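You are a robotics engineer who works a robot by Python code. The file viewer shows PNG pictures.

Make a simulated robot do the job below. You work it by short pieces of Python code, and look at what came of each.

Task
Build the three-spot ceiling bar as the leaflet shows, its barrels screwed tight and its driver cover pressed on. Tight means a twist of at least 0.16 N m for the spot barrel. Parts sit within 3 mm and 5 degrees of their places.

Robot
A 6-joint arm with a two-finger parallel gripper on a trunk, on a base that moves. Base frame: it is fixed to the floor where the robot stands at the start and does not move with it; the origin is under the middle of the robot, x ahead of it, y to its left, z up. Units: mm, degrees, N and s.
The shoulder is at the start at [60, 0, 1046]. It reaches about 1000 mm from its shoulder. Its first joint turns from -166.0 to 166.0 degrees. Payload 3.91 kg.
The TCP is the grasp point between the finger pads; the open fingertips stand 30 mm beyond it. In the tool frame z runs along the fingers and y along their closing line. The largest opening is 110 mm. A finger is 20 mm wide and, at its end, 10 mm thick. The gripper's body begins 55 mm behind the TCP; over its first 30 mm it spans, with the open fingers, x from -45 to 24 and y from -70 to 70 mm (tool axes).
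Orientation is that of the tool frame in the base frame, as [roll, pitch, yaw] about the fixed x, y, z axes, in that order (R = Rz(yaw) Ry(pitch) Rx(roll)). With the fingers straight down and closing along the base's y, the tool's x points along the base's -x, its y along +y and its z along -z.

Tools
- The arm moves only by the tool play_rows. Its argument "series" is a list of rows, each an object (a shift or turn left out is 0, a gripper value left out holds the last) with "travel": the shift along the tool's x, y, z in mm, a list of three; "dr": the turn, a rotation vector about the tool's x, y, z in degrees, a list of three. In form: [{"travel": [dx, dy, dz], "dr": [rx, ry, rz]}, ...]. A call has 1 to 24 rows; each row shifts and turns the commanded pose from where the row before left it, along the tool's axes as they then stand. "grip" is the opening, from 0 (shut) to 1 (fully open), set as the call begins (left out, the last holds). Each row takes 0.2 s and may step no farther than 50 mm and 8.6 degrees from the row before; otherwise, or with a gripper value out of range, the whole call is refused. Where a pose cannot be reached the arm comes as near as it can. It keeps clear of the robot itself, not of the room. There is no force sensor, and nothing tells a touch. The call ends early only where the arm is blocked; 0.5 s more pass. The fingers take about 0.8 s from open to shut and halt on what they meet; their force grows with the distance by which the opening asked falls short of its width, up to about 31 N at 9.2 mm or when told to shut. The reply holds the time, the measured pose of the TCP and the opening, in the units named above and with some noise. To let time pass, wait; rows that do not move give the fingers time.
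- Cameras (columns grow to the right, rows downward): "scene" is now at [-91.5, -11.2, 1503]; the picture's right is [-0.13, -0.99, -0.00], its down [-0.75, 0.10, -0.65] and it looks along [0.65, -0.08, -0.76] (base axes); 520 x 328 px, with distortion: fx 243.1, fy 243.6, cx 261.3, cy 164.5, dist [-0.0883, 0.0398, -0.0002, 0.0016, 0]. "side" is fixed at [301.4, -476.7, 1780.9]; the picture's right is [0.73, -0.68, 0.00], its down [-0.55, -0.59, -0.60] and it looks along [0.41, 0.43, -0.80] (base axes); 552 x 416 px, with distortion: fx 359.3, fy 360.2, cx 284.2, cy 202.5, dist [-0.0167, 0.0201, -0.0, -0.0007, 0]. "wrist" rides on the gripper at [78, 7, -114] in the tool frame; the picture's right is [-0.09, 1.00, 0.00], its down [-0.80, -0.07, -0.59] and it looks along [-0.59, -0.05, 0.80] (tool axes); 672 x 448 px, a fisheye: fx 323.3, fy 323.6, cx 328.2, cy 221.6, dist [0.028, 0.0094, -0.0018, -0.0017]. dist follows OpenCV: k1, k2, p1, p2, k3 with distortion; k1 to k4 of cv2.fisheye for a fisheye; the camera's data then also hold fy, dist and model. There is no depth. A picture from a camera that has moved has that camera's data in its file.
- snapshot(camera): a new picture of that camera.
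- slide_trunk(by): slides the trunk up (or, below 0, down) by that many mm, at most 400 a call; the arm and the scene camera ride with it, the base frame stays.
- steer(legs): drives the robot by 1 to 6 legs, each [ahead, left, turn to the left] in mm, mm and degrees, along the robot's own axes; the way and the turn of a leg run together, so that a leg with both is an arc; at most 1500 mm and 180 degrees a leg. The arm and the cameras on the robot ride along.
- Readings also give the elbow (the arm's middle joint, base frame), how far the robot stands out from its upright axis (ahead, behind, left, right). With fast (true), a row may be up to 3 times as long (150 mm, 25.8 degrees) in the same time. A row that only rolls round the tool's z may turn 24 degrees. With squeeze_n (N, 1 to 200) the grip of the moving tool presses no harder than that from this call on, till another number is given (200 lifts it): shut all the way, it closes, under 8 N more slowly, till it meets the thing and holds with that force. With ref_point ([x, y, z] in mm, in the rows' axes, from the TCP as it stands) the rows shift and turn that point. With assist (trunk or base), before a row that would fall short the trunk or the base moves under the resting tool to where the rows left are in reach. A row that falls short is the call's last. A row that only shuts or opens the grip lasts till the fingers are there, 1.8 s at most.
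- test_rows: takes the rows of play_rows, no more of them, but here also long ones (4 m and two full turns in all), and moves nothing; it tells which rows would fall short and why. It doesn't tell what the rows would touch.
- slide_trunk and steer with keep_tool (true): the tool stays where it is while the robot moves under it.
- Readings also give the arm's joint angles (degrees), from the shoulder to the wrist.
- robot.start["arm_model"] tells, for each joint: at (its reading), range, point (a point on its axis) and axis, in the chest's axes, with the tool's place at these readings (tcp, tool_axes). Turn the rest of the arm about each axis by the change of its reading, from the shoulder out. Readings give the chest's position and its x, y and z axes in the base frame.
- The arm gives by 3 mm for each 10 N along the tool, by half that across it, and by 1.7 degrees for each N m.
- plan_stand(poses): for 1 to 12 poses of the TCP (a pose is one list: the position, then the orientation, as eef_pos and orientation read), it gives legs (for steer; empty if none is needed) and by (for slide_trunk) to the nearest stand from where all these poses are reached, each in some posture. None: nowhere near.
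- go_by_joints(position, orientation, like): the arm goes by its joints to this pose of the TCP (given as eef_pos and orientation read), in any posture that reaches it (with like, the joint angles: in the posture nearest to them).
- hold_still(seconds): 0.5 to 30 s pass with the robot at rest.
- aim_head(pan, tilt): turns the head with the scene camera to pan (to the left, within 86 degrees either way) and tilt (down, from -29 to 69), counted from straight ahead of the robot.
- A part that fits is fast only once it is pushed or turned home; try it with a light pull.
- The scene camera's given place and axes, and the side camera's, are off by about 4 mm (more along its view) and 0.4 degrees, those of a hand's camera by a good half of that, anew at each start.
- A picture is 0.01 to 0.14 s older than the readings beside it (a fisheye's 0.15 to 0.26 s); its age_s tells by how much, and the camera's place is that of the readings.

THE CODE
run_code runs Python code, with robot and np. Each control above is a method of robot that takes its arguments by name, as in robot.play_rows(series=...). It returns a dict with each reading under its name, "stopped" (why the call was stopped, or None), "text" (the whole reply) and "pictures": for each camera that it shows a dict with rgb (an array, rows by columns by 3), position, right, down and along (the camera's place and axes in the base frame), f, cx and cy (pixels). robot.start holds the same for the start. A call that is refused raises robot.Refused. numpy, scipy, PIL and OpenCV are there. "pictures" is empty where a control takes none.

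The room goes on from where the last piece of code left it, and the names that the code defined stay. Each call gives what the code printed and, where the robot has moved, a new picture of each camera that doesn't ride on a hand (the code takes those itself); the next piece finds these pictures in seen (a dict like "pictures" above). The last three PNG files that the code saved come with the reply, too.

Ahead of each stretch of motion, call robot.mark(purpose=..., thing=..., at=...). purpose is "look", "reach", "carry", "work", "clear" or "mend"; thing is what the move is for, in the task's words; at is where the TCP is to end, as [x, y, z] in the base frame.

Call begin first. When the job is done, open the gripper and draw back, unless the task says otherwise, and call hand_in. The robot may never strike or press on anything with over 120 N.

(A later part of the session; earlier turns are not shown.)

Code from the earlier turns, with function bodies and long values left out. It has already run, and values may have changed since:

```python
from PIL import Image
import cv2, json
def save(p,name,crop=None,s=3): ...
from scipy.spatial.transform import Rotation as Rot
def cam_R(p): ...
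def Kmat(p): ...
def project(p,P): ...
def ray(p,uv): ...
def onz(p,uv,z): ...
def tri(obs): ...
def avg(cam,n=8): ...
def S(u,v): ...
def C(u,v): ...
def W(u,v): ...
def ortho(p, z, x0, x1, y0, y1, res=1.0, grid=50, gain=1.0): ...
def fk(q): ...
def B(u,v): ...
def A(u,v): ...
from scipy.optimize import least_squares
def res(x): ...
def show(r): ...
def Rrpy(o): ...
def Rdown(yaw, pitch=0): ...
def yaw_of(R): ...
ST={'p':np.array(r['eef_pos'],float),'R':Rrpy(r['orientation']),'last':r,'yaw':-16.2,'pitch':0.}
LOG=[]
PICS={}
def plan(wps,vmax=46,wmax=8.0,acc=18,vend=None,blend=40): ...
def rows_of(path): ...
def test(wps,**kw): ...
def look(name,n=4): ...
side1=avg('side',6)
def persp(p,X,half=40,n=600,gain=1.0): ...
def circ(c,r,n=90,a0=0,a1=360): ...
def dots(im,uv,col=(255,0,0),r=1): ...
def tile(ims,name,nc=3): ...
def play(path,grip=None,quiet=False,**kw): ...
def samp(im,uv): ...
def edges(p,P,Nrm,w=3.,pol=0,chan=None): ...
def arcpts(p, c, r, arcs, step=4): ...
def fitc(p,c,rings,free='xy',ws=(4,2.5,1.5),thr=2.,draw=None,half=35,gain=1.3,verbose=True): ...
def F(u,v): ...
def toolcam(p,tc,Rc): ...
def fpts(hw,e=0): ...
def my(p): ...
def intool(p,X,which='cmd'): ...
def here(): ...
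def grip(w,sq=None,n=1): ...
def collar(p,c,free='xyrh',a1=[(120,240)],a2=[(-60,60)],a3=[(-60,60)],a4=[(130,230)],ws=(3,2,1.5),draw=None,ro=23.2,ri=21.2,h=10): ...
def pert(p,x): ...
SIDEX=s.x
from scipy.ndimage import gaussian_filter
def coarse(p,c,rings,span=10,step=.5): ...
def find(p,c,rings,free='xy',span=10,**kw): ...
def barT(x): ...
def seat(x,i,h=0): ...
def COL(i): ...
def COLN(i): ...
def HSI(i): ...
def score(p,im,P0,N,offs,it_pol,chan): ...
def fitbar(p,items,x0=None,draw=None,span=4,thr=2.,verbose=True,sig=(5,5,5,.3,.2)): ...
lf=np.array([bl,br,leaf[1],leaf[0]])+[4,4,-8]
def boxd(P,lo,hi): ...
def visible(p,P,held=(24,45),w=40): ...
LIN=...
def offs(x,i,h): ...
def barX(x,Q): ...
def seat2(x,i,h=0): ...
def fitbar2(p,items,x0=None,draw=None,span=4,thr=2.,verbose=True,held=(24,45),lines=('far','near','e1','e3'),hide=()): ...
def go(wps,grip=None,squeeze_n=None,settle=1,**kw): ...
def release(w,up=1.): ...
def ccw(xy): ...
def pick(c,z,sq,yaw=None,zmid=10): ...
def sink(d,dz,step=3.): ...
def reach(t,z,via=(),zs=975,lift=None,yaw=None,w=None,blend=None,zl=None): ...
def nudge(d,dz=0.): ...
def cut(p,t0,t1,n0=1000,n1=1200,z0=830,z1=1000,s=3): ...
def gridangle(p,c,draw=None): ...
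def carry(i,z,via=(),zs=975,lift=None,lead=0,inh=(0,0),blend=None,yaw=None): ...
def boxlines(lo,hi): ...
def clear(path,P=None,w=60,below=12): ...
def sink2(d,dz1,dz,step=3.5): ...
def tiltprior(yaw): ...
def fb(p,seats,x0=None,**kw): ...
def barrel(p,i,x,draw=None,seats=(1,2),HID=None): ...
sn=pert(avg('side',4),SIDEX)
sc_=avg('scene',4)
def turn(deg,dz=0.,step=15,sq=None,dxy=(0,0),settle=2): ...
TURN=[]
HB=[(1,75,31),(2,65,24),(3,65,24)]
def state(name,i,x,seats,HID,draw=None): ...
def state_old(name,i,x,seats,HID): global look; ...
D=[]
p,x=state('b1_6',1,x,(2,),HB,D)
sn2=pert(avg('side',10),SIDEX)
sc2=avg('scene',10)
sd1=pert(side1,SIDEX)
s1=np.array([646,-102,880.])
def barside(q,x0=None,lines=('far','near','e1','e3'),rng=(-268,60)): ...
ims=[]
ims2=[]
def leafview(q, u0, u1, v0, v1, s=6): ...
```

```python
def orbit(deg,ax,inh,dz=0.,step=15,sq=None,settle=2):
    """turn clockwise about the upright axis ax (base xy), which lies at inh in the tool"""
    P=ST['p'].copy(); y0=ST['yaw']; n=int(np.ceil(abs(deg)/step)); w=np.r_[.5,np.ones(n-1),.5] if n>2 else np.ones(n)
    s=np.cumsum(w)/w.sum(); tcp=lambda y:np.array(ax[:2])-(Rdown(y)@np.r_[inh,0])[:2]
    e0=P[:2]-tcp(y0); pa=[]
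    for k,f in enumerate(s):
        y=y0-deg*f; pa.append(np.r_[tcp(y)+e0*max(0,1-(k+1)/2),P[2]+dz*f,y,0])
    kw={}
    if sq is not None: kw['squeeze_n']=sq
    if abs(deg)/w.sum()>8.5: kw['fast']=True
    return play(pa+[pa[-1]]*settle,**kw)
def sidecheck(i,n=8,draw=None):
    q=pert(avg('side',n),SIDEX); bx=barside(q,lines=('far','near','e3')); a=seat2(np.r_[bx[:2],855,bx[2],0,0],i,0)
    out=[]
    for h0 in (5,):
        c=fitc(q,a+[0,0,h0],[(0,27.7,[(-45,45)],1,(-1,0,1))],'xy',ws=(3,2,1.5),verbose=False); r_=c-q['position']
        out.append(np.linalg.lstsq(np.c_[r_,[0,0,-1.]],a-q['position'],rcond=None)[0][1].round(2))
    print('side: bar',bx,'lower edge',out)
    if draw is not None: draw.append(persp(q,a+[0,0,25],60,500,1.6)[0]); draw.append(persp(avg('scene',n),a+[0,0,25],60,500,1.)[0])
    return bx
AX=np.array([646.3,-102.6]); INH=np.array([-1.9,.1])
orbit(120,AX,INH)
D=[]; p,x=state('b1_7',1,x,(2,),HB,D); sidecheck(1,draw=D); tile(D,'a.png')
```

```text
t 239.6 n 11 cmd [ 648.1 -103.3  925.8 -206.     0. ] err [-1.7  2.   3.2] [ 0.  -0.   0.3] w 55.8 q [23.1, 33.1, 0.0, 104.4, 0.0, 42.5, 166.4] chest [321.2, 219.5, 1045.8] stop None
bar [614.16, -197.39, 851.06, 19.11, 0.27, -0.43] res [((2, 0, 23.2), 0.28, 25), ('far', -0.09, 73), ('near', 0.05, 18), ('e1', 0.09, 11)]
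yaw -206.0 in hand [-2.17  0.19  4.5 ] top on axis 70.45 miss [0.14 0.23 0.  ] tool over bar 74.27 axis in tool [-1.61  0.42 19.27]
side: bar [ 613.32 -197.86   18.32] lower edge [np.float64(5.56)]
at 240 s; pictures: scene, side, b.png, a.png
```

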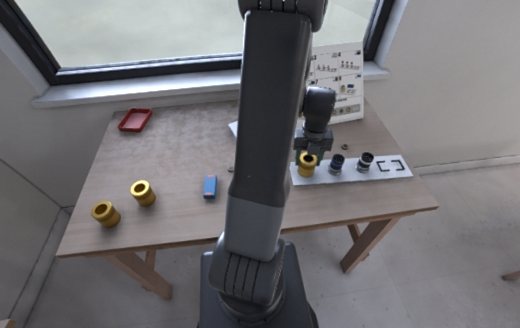

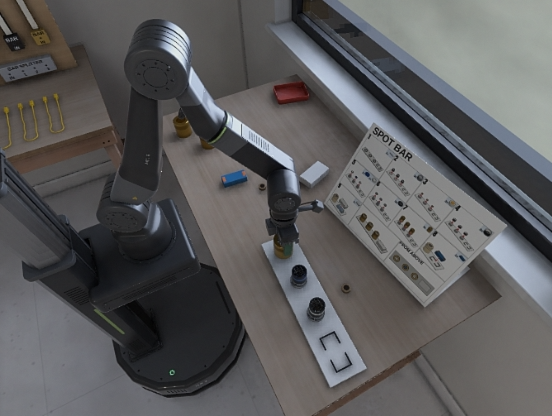

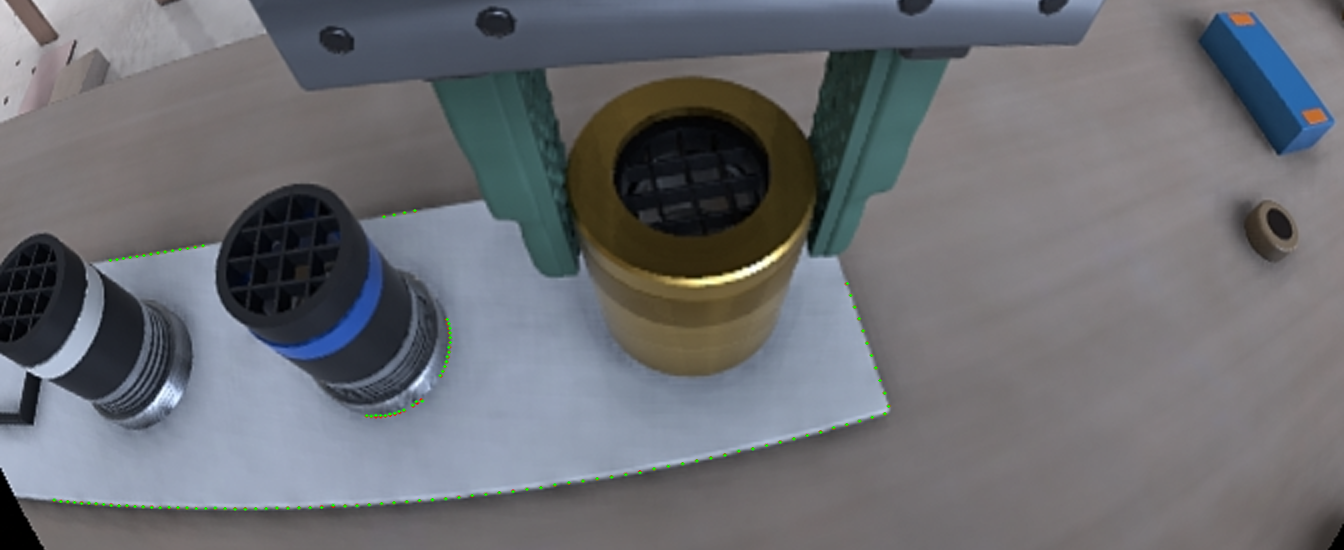

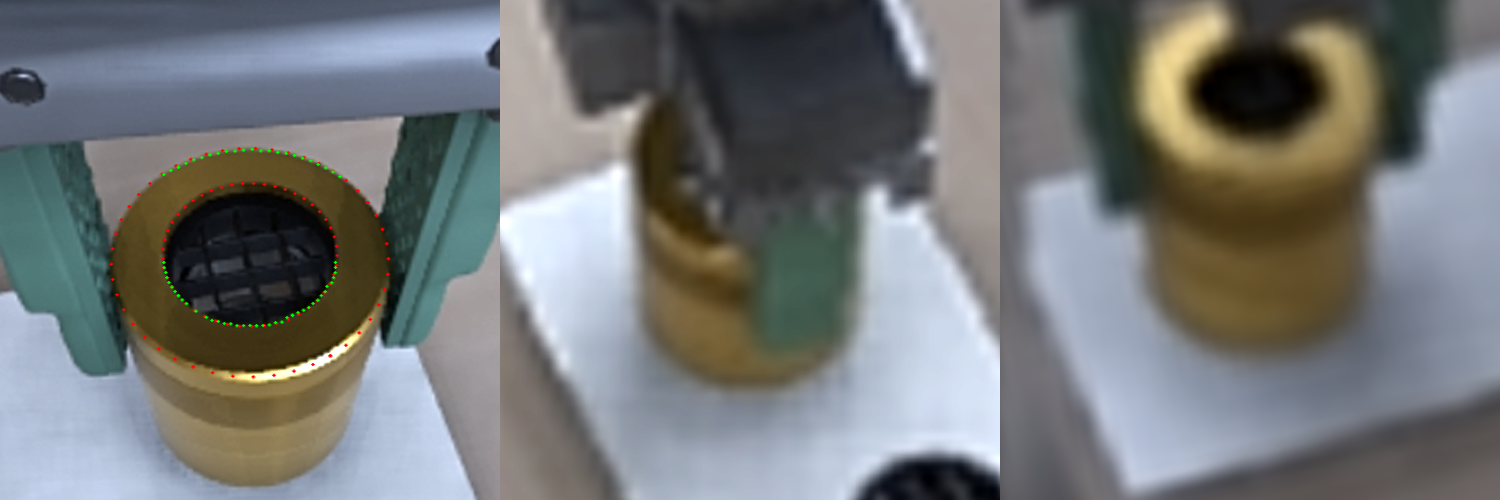

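```python
def barrel_free(name,i,x,seats,HID,draw=None):
    p=my(look(name)); x=fb(p,seats,x0=x,hide=HID,held=(31,70),draw='b.png')
    rings=[(0,27.6,[(105,255)],1,(-1,0,1)),(0,17.45,[(-80,80)],0)]
    c=fitc(p,seat2(x,i,70),rings,'xyz',ws=(5,3,2,1.5),verbose=False,draw=draw,half=45)
    print('free: top in tool',intool(p,c).round(2),'axis in tool',intool(p,seat2(x,i,55)).round(2),'axis',seat2(x,i,55).round(2)); d,hh=offs(x,i,c); return p,x,c
robot.mark(purpose='work',thing='spot barrel 1',at=[646,-102,925])
grip(68,20)
D=[]; p,x,c=barrel_free('b1_8',1,x,(2,),HB,D)
ax=(seat2(x,1,55)[:2]+c[:2])/2
P=ST['p'].copy(); n=15; w=np.r_[.5,np.ones(n-1),.5]; s=np.cumsum(w)/w.sum()
pa=[np.r_[P[:2]+(ax-P[:2])*min(1,f*2),P[2],-206+330*f,0] for f in s]
play(pa+[pa[-1]]*2,fast=True)
p,x,c=barrel_free('b1_9',1,x,(2,),HB,D); tile(D,'a.png',2)
```

```text
t 240.6 n 1 cmd [ 648.1 -103.3  925.8 -206.     0. ] err [-0.4  1.   1. ] [ 0.09 -0.04  0.3 ] w 67.7 q [23.1, 33.4, 0.0, 104.3, 0.1, 42.3, 166.4] chest [321.8, 217.3, 1046.2] stop None
bar [612.6, -197.32, 852.95, 18.84, 0.29, -0.47] res [((2, 0, 23.2), 0.42, 26), ('far', -0.1, 73), ('near', 0.1, 16), ('e1', 0.02, 10)]
free: top in tool [-5.    0.75  4.  ] axis in tool [-3.56  1.13 17.34] axis [ 644.36 -102.8   908.46]
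offset [ 1.01 -1.  ] height over bar 68.34
t 244.3 n 18 cmd [ 643.8 -102.3  925.8  124.     0. ] err [-1.  -0.1  1.9] [0.22 0.03 0.2 ] w 67.7 q [23.4, 33.0, 0.0, 104.8, 0.2, 42.3, -164.1] chest [321.7, 217.4, 1046.2] stop None
bar [614.74, -196.86, 853.02, 18.25, -0.04, -0.46] res [((2, 0, 23.2), 0.03, 25), ('far', 0.0, 29), ('near', 0.01, 31), ('e1', 0.03, 4)]
free: top in tool [-0.53 -2.17  3.56] axis in tool [ 0.55 -1.87 17.85] axis [ 645.66 -101.72  907.95]
offset [ 0.26 -1.02] height over bar 69.29
at 244 s; pictures: scene, side, b.png, a.png
```

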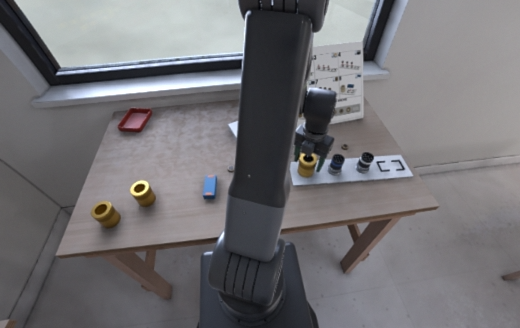

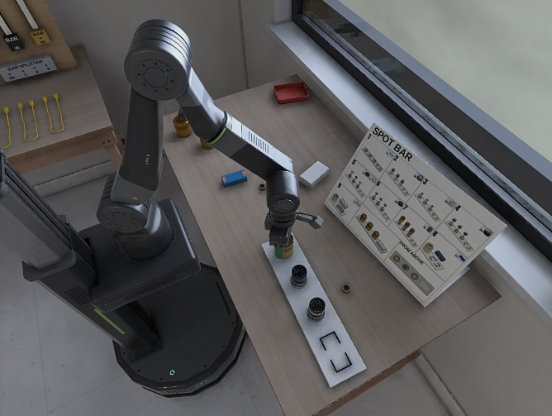

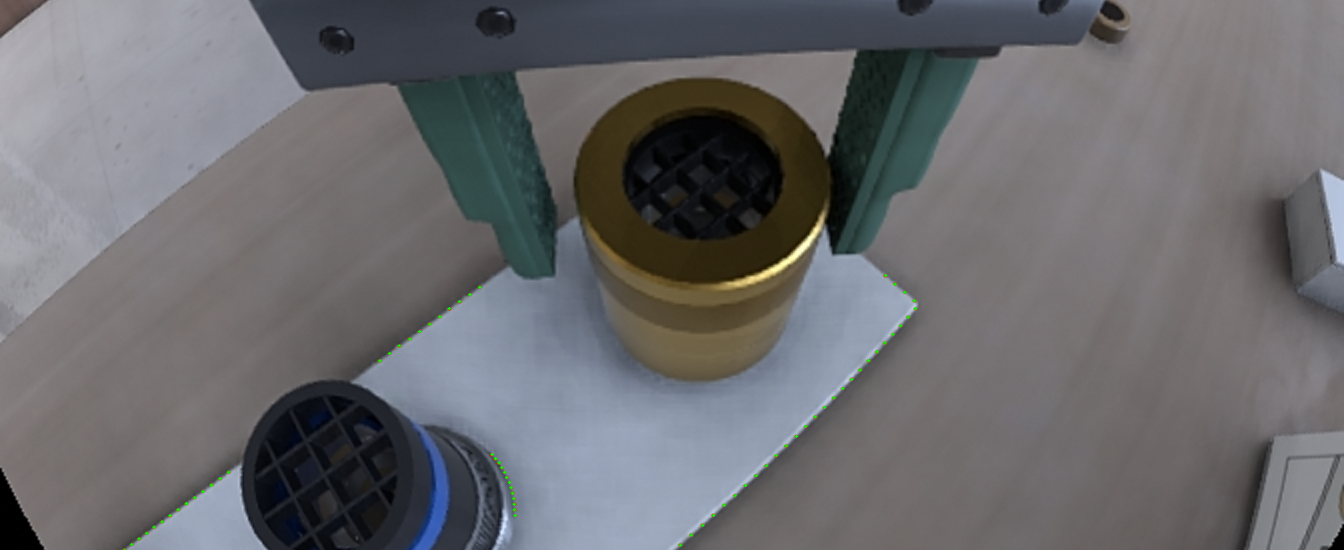

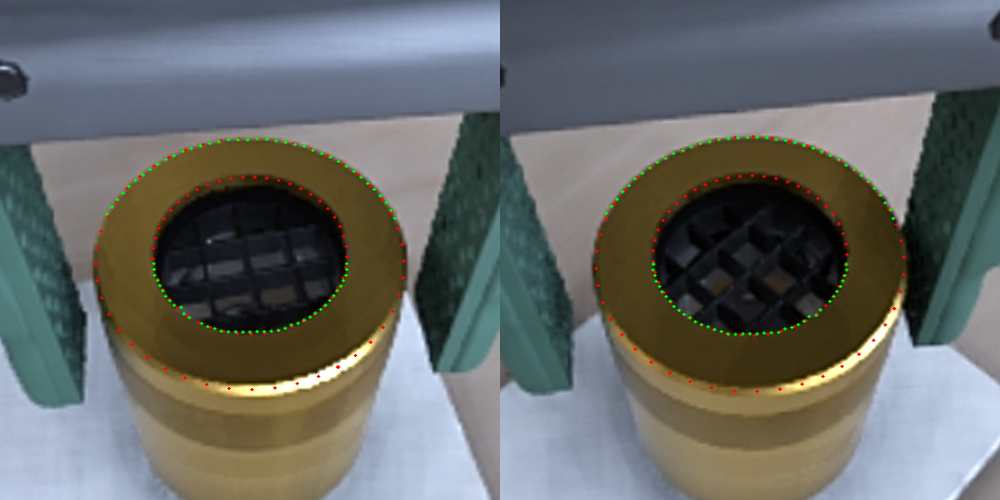

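```python
import inspect
robot.mark(purpose='work',thing='spot barrel 1',at=[645.5,-101.3,923])
P=ST['p'].copy()
play([np.r_[P+np.r_[1.6,1.0,0]*f,124,0] for f in (.6,1,1)],grip=0,squeeze_n=12)
D=[]
p,x=state('b1_10',1,x,(2,3),HB,draw=D)
print(ST['last']['gripper_width'])
```

```text
t 245.4 n 3 cmd [ 645.4 -101.3  925.8  124.     0. ] err [0.2 1.7 1.1] [0.33 0.22 0.2 ] w 56.0 q [23.2, 33.1, 0.0, 104.7, 0.2, 42.5, -163.7] chest [321.5, 217.4, 1046.3] stop None
bar [613.71, -197.36, 852.69, 18.85, 0.01, -0.67] res [((2, 0, 23.2), 0.09, 27), ((3, 0, 23.2), -0.2, 2), ('far', -0.0, 29), ('near', 0.0, 34), ('e1', -0.08, 5)]
yaw 124.0 in hand [-0.61  0.36  4.5 ] top on axis 70.8 miss [0.24 0.13 0.  ] tool over bar 73.09 axis in tool [ 1.01  0.67 18.1 ]
56.0
at 245 s; pictures: scene, side, b.png
```

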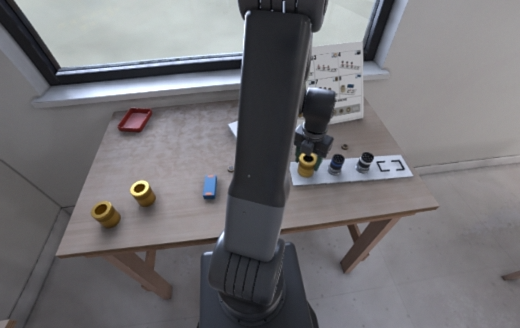

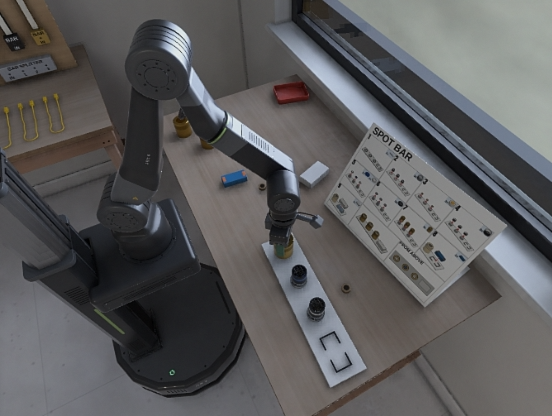

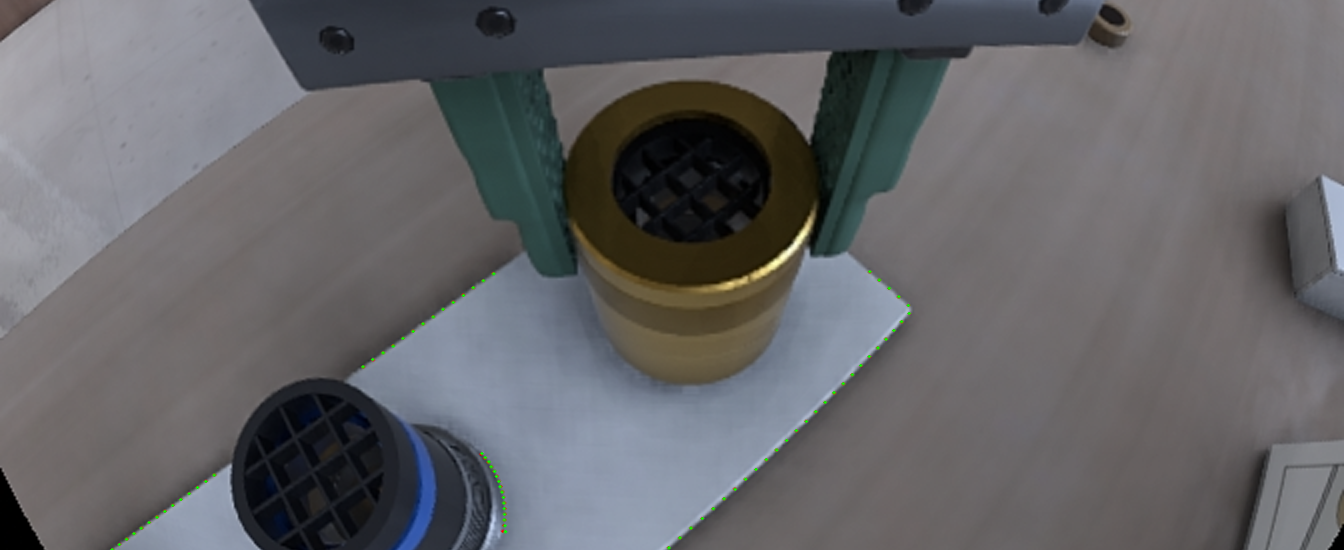

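```python
INH=np.array([.8,0]); AX=(ST['p']+ST['R']@np.r_[INH,0])[:2]
orbit(120,AX,INH,dz=-1.5)
D=[]
p,x=state('b1_11',1,x,(2,3),HB,draw=D)
sidecheck(1,draw=D); 
save(p['rgb'][::-1,::-1],'w.png',s=2); tile(D,'d.png')
```

```text
t 247.7 n 11 cmd [ 646.6 -101.9  924.3    4.     0. ] err [-0.4  0.3  2.9] [ 0.02 -0.3  -0.3 ] w 55.7 q [23.2, 33.2, 0.0, 104.7, 0.2, 41.8, -43.2] chest [321.7, 217.6, 1046.3] stop None
bar [613.09, -197.07, 853.68, 18.72, -0.56, 0.73] res [((2, 0, 23.2), 0.16, 31), ((3, 0, 23.2), 0.12, 25), ('far', 0.11, 23), ('near', -0.08, 68), ('e1', 0.1, 8)]
yaw 4.0 in hand [-1.01  0.12  4.5 ] top on axis 69.15 miss [ 0.01  0.33 -0.  ] tool over bar 71.59 axis in tool [ 0.65 -0.11 16.6 ]
side: bar [ 613.38 -197.87   18.33] lower edge [np.float64(5.67)]
at 248 s; pictures: scene, side, b.png, w.png, d.png
```

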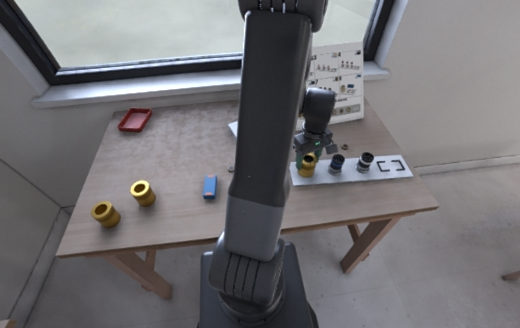

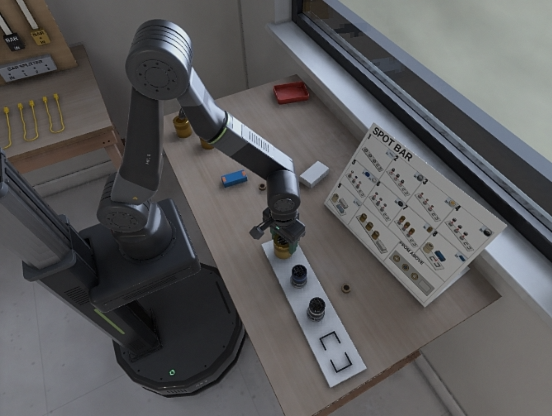

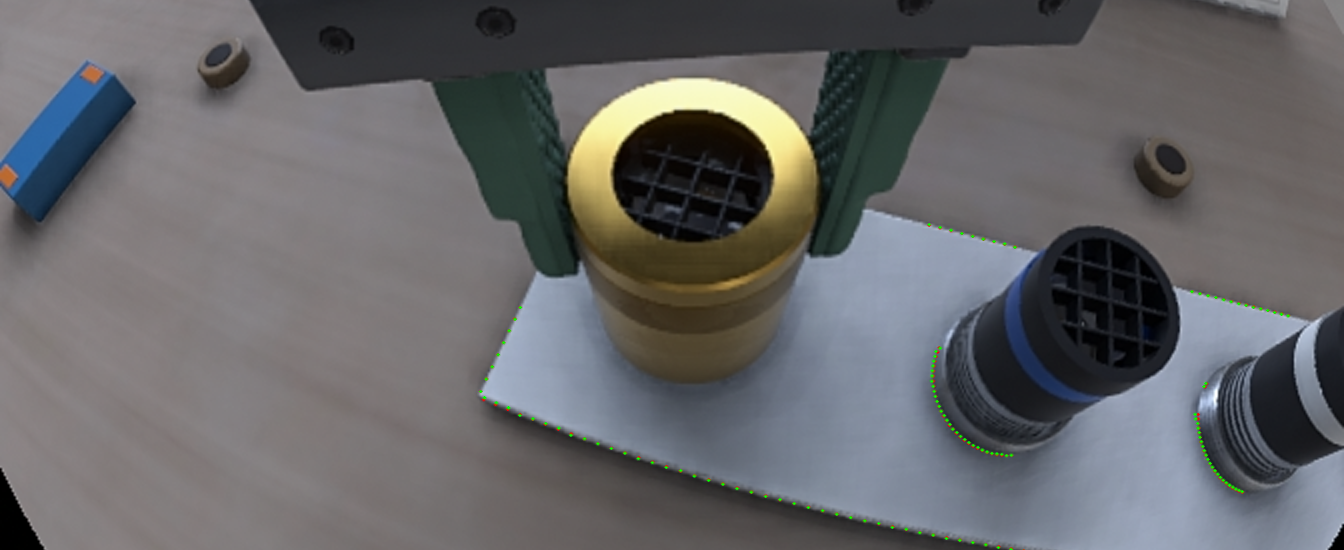

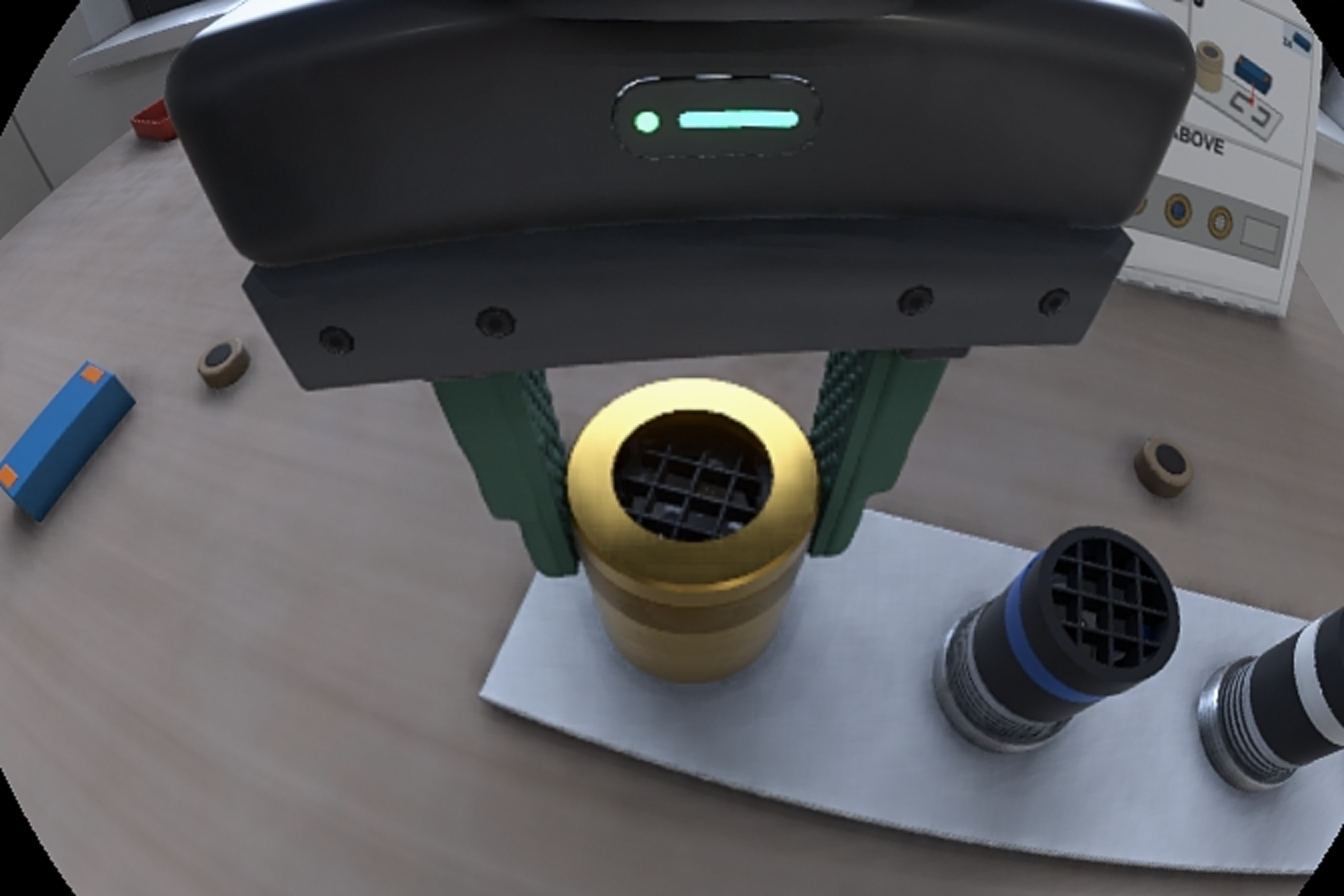

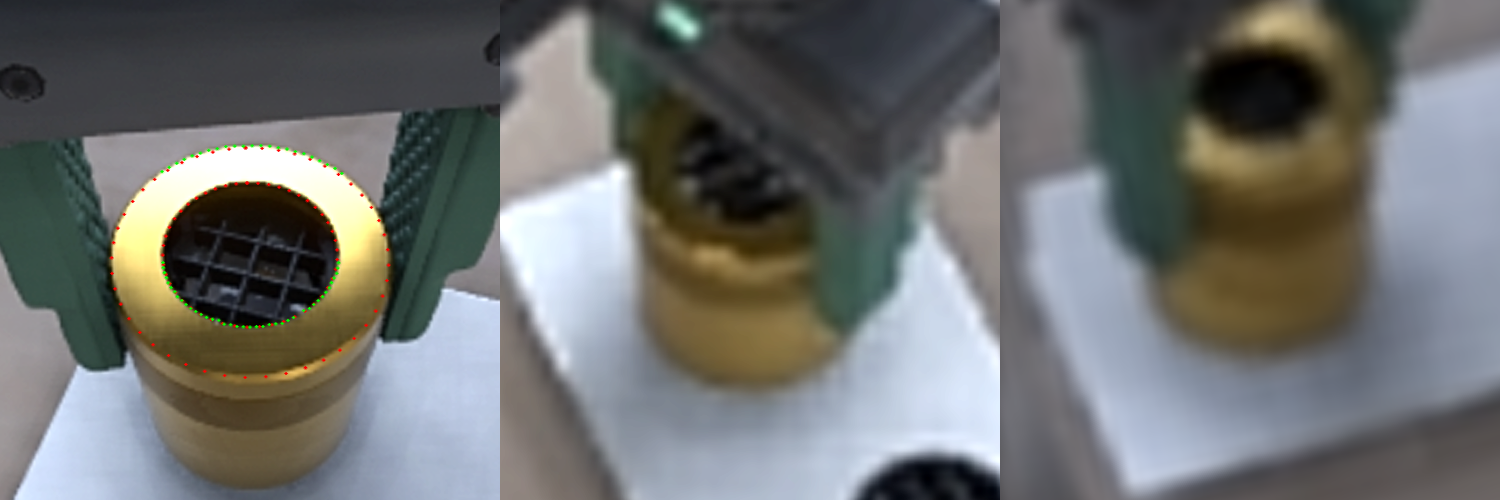

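```python
for w,o in LOG[-22:]:
    R=Rdown(w[3],w[4]); er=Rot.from_matrix(Rrpy(o['orientation'])@R.T).as_rotvec(degrees=True)
    q=o['joint angles']
    print(o['clock'],w.round(1),'meas',o['eef_pos'],'er',er.round(2),'w',o['gripper_width'],'q',q,'q7+q1+yaw',round(q[6]+q[0]+w[3],2))
for k,v in PICS.items():
    if k.startswith('b1'): print(k,v['cmd'][0].round(1),round(yaw_of(v['cmd'][1]),1),v['meas'][0],v['width'])
print(TURN)
```

```text
205.7 [ 614.1 -196.6  938.   -18.3    0. ] meas [613.0, -195.4, 940.0] er [ 0.16  0.16 -0.2 ] w 39.3 q [35.1, 36.8, 0.0, 94.2, -0.2, 49.0, -32.7] q7+q1+yaw -15.9
206.9 [ 614.1 -196.6  939.   -18.3    0. ] meas [612.7, -195.8, 940.2] er [ 0.19  0.25 -0.2 ] w 60.1 q [35.2, 36.9, 0.0, 94.1, -0.1, 49.1, -32.8] q7+q1+yaw -15.9
211.4 [647.5 425.  898.  -47.1   0. ] meas [645.5, 425.0, 899.8] er [-0.27  0.29  0.3 ] w 60.1 q [-66.7, 32.5, 0.0, 114.7, 0.2, 33.0, 97.2] q7+q1+yaw -16.6
212.4 [650.  425.8 878.8 -47.1   0. ] meas [648.6, 427.2, 881.0] er [-0.27  0.29  0.3 ] w 60.1 q [-66.6, 35.6, 0.0, 114.7, 0.2, 29.9, 97.1] q7+q1+yaw -16.6
214.1 [650.  425.8 878.8 -47.1   0. ] meas [649.0, 427.0, 880.8] er [0.   0.14 0.3 ] w 39.3 q [-66.5, 35.6, 0.0, 114.8, 0.3, 29.6, 96.8] q7+q1+yaw -16.8
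218.6 [ 646.7 -101.6  948.   -17.5    0. ] meas [646.4, -100.5, 950.2] er [ 0.06  0.19 -0.1 ] w 39.3 q [23.0, 30.6, 0.0, 103.5, -0.1, 46.1, -21.6] q7+q1+yaw -16.1
219.9 [ 647.  -102.1  939.4  -17.5    0. ] meas [647.7, -101.6, 940.5] er [ 0.06  0.19 -0.1 ] w 39.3 q [23.1, 31.7, 0.0, 103.9, -0.1, 44.6, -21.6] q7+q1+yaw -16.0
221.1 [ 647.  -102.1  940.2  -17.5    0. ] meas [647.7, -101.1, 940.9] er [ 0.19  0.26 -0.1 ] w 74.5 q [23.0, 31.6, 0.0, 104.0, -0.1, 44.7, -21.6] q7+q1+yaw -16.1
223.8 [710.5  13.5 950.   52.    0. ] meas [711.1, 14.1, 950.1] er [0.  0.  0.3] w 74.5 q [3.4, 28.2, 0.0, 107.5, -0.1, 44.4, -71.8] q7+q1+yaw -16.4
224.7 [711.4  13.6 916.5  52.    0. ] meas [711.6, 13.8, 916.7] er [0.06 0.08 0.2 ] w 74.5 q [3.3, 32.6, 0.0, 108.7, -0.1, 38.8, -71.7] q7+q1+yaw -16.4
226.1 [711.4  13.6 916.5  52.    0. ] meas [711.6, 13.8, 917.0] er [0.  0.  0.2] w 55.7 q [3.3, 32.6, 0.0, 108.6, -0.1, 38.8, -71.7] q7+q1+yaw -16.4
229.0 [ 646.2 -103.2  992.   124.     0. ] meas [645.2, -103.1, 992.2] er [ 0.14 -0.03  0.1 ] w 55.8 q [23.4, 25.8, 0.0, 101.1, 0.1, 53.2, -163.8] q7+q1+yaw -16.4
231.1 [ 645.2 -101.8  933.   124.     0. ] meas [645.1, -99.0, 934.7] er [-0.   0.   0.1] w 55.8 q [23.1, 32.0, 0.0, 104.8, 0.0, 43.1, -163.5] q7+q1+yaw -16.4
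232.6 [ 646.3 -103.3  922.5  124.     0. ] meas [645.7, -101.8, 929.6] er [-0.17 -0.11  0.2 ] w 55.7 q [23.3, 32.8, 0.0, 104.4, 0.0, 42.7, -163.7] q7+q1+yaw -16.4
233.5 [ 645.8 -102.4  927.   124.     0. ] meas [645.7, -101.8, 929.6] er [-0.17 -0.11  0.2 ] w 55.7 q [23.2, 32.7, 0.0, 104.5, 0.0, 42.7, -163.6] q7+q1+yaw -16.4
235.4 [ 645.8 -102.4  927.    34.     0. ] meas [644.2, -101.4, 931.3] er [0.08 0.06 0.1 ] w 55.8 q [23.3, 32.8, 0.0, 104.6, -0.2, 42.6, -73.5] q7+q1+yaw -16.2
237.3 [ 645.8 -102.4  925.8  -86.     0. ] meas [645.7, -101.1, 931.1] er [0.09 0.11 0.5 ] w 55.8 q [23.2, 32.9, 0.0, 104.6, 0.1, 42.6, 46.2] q7+q1+yaw -16.6
239.6 [ 648.1 -103.3  925.8 -206.     0. ] meas [646.4, -101.3, 929.0] er [ 0.  -0.   0.3] w 55.8 q [23.1, 33.1, 0.0, 104.4, 0.0, 42.5, 166.4] q7+q1+yaw -16.5
240.6 [ 648.1 -103.3  925.8 -206.     0. ] meas [647.7, -102.3, 926.8] er [ 0.09 -0.04  0.3 ] w 67.7 q [23.1, 33.4, 0.0, 104.3, 0.1, 42.3, 166.4] q7+q1+yaw -16.5
244.3 [ 643.8 -102.3  925.8  124.     0. ] meas [642.8, -102.4, 927.7] er [0.22 0.03 0.2 ] w 67.7 q [23.4, 33.0, 0.0, 104.8, 0.2, 42.3, -164.1] q7+q1+yaw -16.7
245.4 [ 645.4 -101.3  925.8  124.     0. ] meas [645.6, -99.6, 926.9] er [0.33 0.22 0.2 ] w 56.0 q [23.2, 33.1, 0.0, 104.7, 0.2, 42.5, -163.7] q7+q1+yaw -16.5
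247.7 [ 646.6 -101.9  924.3    4.     0. ] meas [646.2, -101.6, 927.2] er [ 0.02 -0.3  -0.3 ] w 55.7 q [23.2, 33.2, 0.0, 104.7, 0.2, 41.8, -43.2] q7+q1+yaw -16.0
b1_1 [ 646.2 -103.2  992. ] 124.0 [ 645.2 -103.1  992.2] 55.8
b1_2 [ 645.2 -101.8  933. ] 124.0 [645.1 -99.  934.7] 55.8
b1_3 [ 646.3 -103.3  922.5] 124.0 [ 645.7 -101.8  929.6] 55.7
b1_4 [ 645.8 -102.4  927. ] 124.0 [ 645.7 -101.8  929.6] 55.7
b1_5 [ 645.8 -102.4  927. ] 34.0 [ 644.2 -101.4  931.3] 55.8
b1_6 [ 645.8 -102.4  925.8] -86.0 [ 645.7 -101.1  931.1] 55.8
b1_6b [ 645.8 -102.4  925.8] -86.0 [ 645.7 -101.1  931.1] 55.8
b1_7 [ 648.1 -103.3  925.8] 154.0 [ 646.4 -101.3  929. ] 55.8
b1_8 [ 648.1 -103.3  925.8] 154.0 [ 647.7 -102.3  926.8] 67.7
b1_9 [ 643.8 -102.3  925.8] 124.0 [ 642.8 -102.4  927.7] 67.7
b1_10 [ 645.4 -101.3  925.8] 124.0 [645.6 -99.6 926.9] 56.0
b1_11 [ 646.6 -101.9  924.3] 4.0 [ 646.2 -101.6  927.2] 55.7
[(1, np.float64(124.0), np.float64(74.31506461302865), np.float64(18.792139418829326)), (1, np.float64(34.0), np.float64(74.32217407685664), np.float64(19.39628858037588)), (1, np.float64(34.0), np.float64(74.45585357679794), np.float64(78.81856885357763), np.float64(18.717003415004395)), (1, np.float64(34.0), np.float64(71.07800695850828), np.float64(75.84559584904991), np.float64(19.401587519399904)), (1, np.float64(-86.0), np.float64(72.63065000478197), np.float64(75.52179430975218), np.float64(19.403443594778675)), (1, np.float64(-206.0), np.float64(70.45466682200662), np.float64(74.26629999328748), np.float64(19.112778018435744)), (1, np.float64(124.0), np.float64(70.80122820910336), np.float64(73.09458398645427), np.float64(18.84682457091035)), (1, np.float64(4.0), np.float64(69.15207550073504), np.float64(71.5899616285376), np.float64(18.71726304548977))]
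at 248 s; pictures: none, as the robot has not moved
```

```python
def topfit(p,z=4.5):
    rings=[(0,27.6,[(135,225)],1,(-1,0,1)),(0,17.45,[(-80,80)],0)]
    return fitc(p,p['cmd'][0]+[0,0,-z],rings,'xy',ws=(4,3,2,1.5),verbose=False)
def ortho(p,c,half=22,n=440,gain=3.,ang=None):
    # picture of the plane z=c[2], axes along the bar
    a=np.radians(-18.4 if ang is None else ang); ex=np.array([np.cos(a),np.sin(a),0]); ey=np.array([-np.sin(a),np.cos(a),0])
    g=np.linspace(-half,half,n); U,V=np.meshgrid(g,g)
    P=c+(-V)[...,None]*ex+(-U)[...,None]*ey
    uv=project(p,P.reshape(-1,3)).reshape(n,n,2).astype(np.float32)
    im=cv2.remap(p['rgb'].astype(np.float32),uv[...,0],uv[...,1],cv2.INTER_CUBIC)
    return np.clip(im*gain,0,255).astype(np.uint8)
ims=[]
for k,z in (('b1_4',4.5),('b1_5',4.5),('b1_6',4.5),('b1_7',4.5),('b1_10',2.5),('b1_11',2.5)):
    p=my(PICS[k]); c=topfit(p,z); 
    r_=c-p['position']
    # louvre plane 8 mm under the top, centred on the barrel's axis
    im=ortho(p,c-[0,0,8.]); cv2.drawMarker(im,(220,220),(255,0,0),cv2.MARKER_CROSS,30,1); cv2.putText(im,k,(5,20),0,.7,(0,255,0),2); ims.append(im)
    print(k,intool(p,c).round(2))
Image.fromarray(np.vstack([np.hstack(ims[:3]),np.hstack(ims[3:])])).save('d.png')
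```

```text
b1_4 [-2.19  0.19  4.5 ]
b1_5 [-2.21  0.18  4.5 ]
b1_6 [-2.2   0.17  4.5 ]
b1_7 [-2.17  0.19  4.5 ]
b1_10 [0.39 0.53 2.5 ]
b1_11 [0.09 0.16 2.5 ]
at 248 s; pictures: d.png
```

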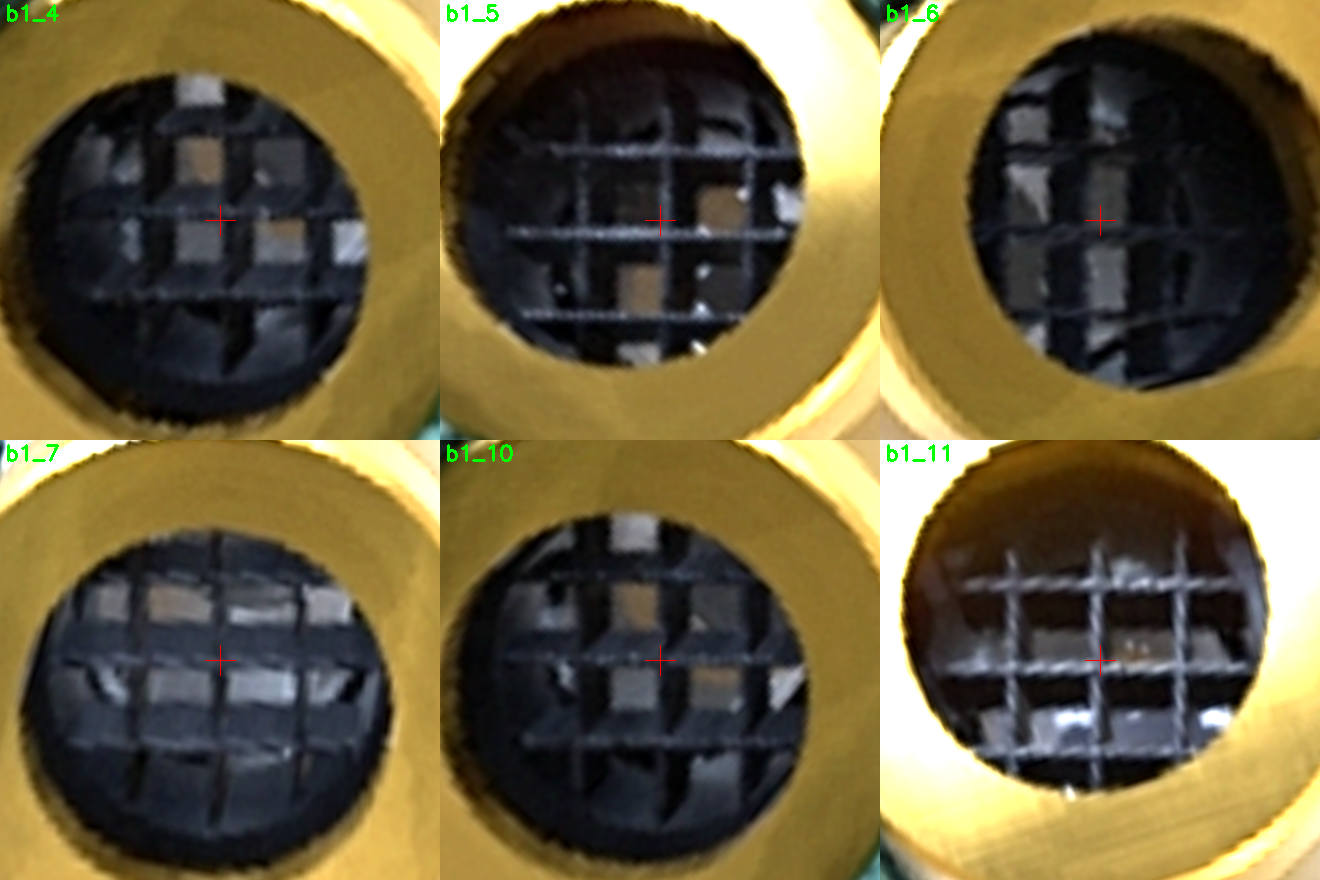

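```python
def toptex(p,z=2.5,n=500,half=29):
    c=topfit(p,z); y=yaw_of(p['cmd'][1]); R=p['cmd'][1]
    g=np.linspace(-half,half,n); U,V=np.meshgrid(g,g)
    P=c+V[...,None]*R[:,0]-U[...,None]*R[:,1]
    uv=project(p,P.reshape(-1,3)).reshape(n,n,2).astype(np.float32)
    L=np.log(p['rgb'].astype(np.float32)[...,:2].mean(-1)+5); H=gaussian_filter(L,.5)-gaussian_filter(L,2.)
    im=cv2.remap(H.astype(np.float32),uv[...,0],uv[...,1],cv2.INTER_CUBIC); r=np.hypot(U,V); im[(r<19.5)|(r>25.5)]=0
    return im
def sidetex(p,z=2.5):
    c=topfit(p,z); R=p['cmd'][1]
    A,Hh=np.meshgrid(np.radians(np.linspace(-60,60,500)),np.linspace(2,62,400))
    P=c+27.8*(np.cos(A)[...,None]*R[:,0]-np.sin(A)[...,None]*R[:,1])+Hh[...,None]*R[:,2]
    uv=project(p,P.reshape(-1,3)).reshape(400,500,2).astype(np.float32)
    L=np.log(p['rgb'].astype(np.float32)[...,:2].mean(-1)+5)
    im=cv2.remap(L,uv[...,0],uv[...,1],cv2.INTER_CUBIC)
    return gaussian_filter(im,2)-gaussian_filter(im,(2,20))
look('b1_11b',n=16)
ims=[]
for k,z in (('b1_5',4.5),('b1_7',4.5),('b1_10',2.5),('b1_11b',2.5)):
    p=my(PICS[k]); ims.append(np.vstack([toptex(p,z),sidetex(p,z)]))
im=np.clip(128+np.hstack(ims)*4000,0,255).astype(np.uint8); Image.fromarray(im).save('d.png')
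```

```text
at 248 s; pictures: d.png
```

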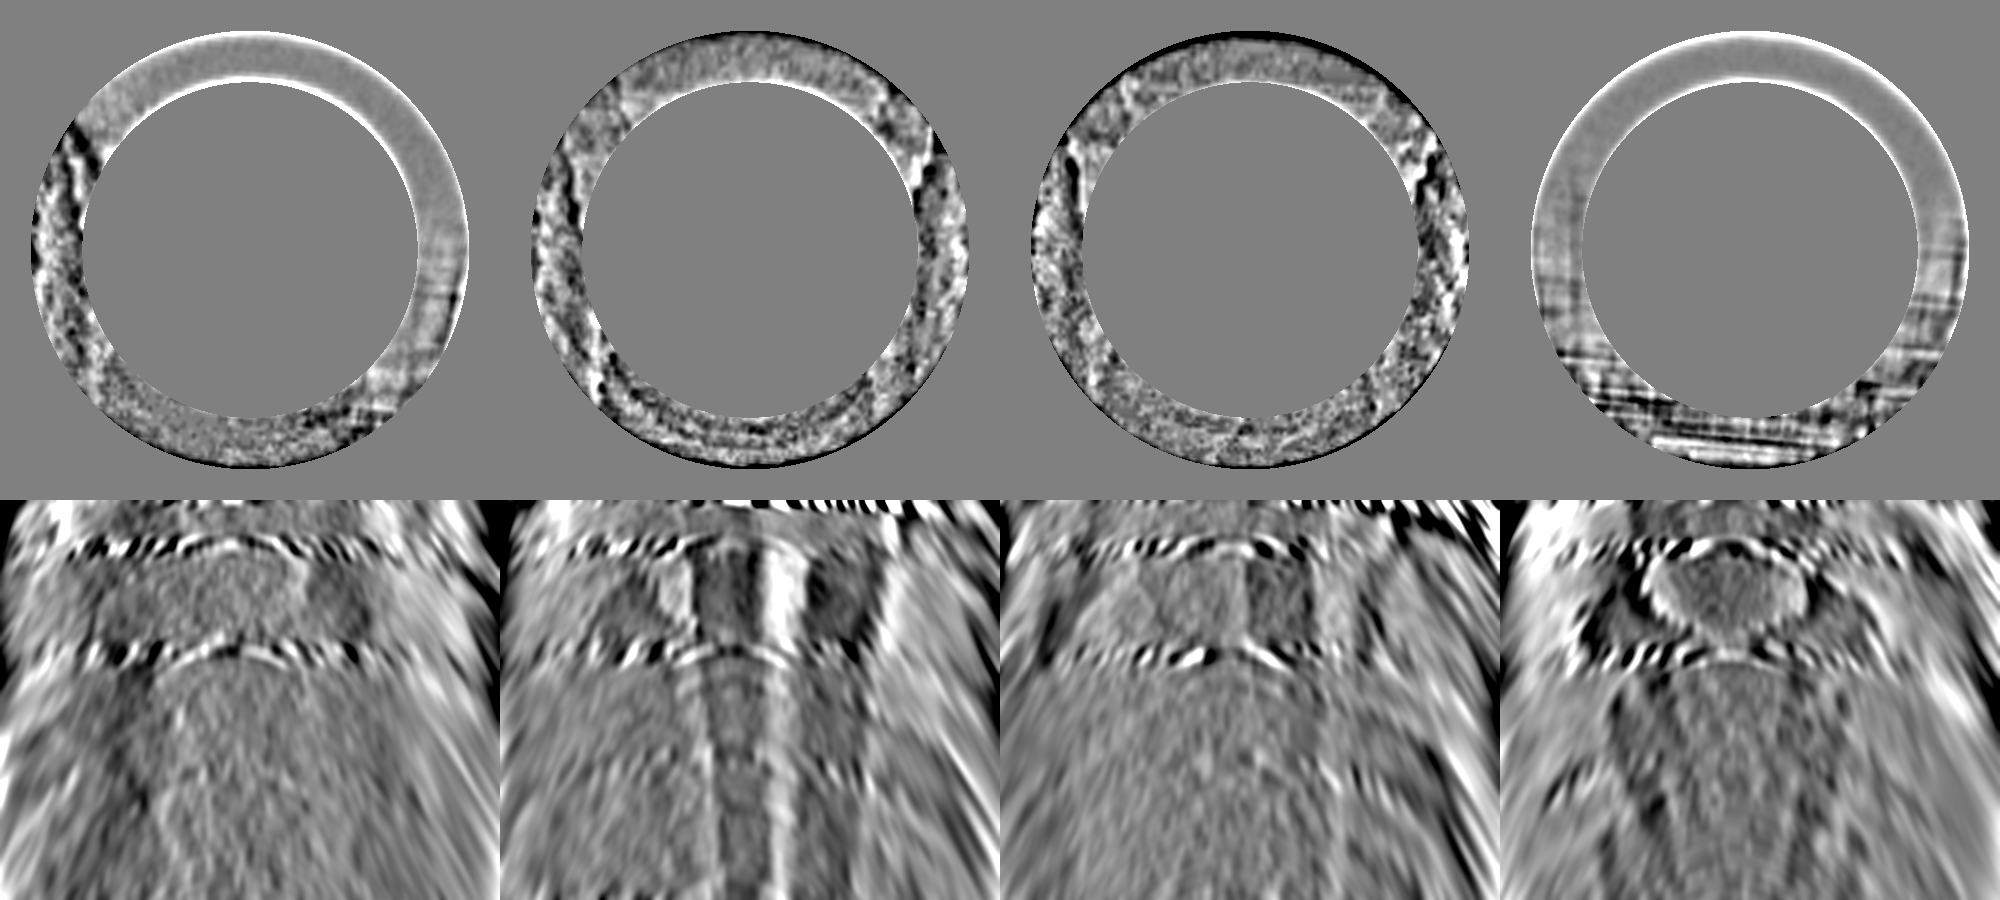

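```python
def hp(p,s=2.5):
    L=np.log(p['rgb'].astype(np.float32).mean(-1)+5); return (gaussian_filter(L,.4)-gaussian_filter(L,s))[::-1,::-1]
ims=[]
for k in ('b1_5','b1_11b','b1_10','b1_6'):
    h=hp(PICS[k])[180:420,230:470]; ims.append(cv2.resize(np.clip(128+h*3000,0,255).astype(np.uint8),None,fx=3,fy=3,interpolation=cv2.INTER_CUBIC))
Image.fromarray(np.vstack([np.hstack(ims[:2]),np.hstack(ims[2:])])).save('d.png')
print([k for k in PICS][-30:])
```

```text
['louvB_2', 'louv3_1', 'louv3_2', 'louv3_3', 'louv3_4', 'louvC_1', 'louvC_2', 'louv2_1', 'louv2_2', 'louv2_3', 'louvA_1', 'louvA_2', 'louv1_1', 'louv1_2', 'louv1_3', 'bC_1', 'bC_2', 'b1_1', 'b1_2', 'b1_3', 'b1_4', 'b1_5', 'b1_6', 'b1_6b', 'b1_7', 'b1_8', 'b1_9', 'b1_10', 'b1_11', 'b1_11b']
at 248 s; pictures: d.png
```

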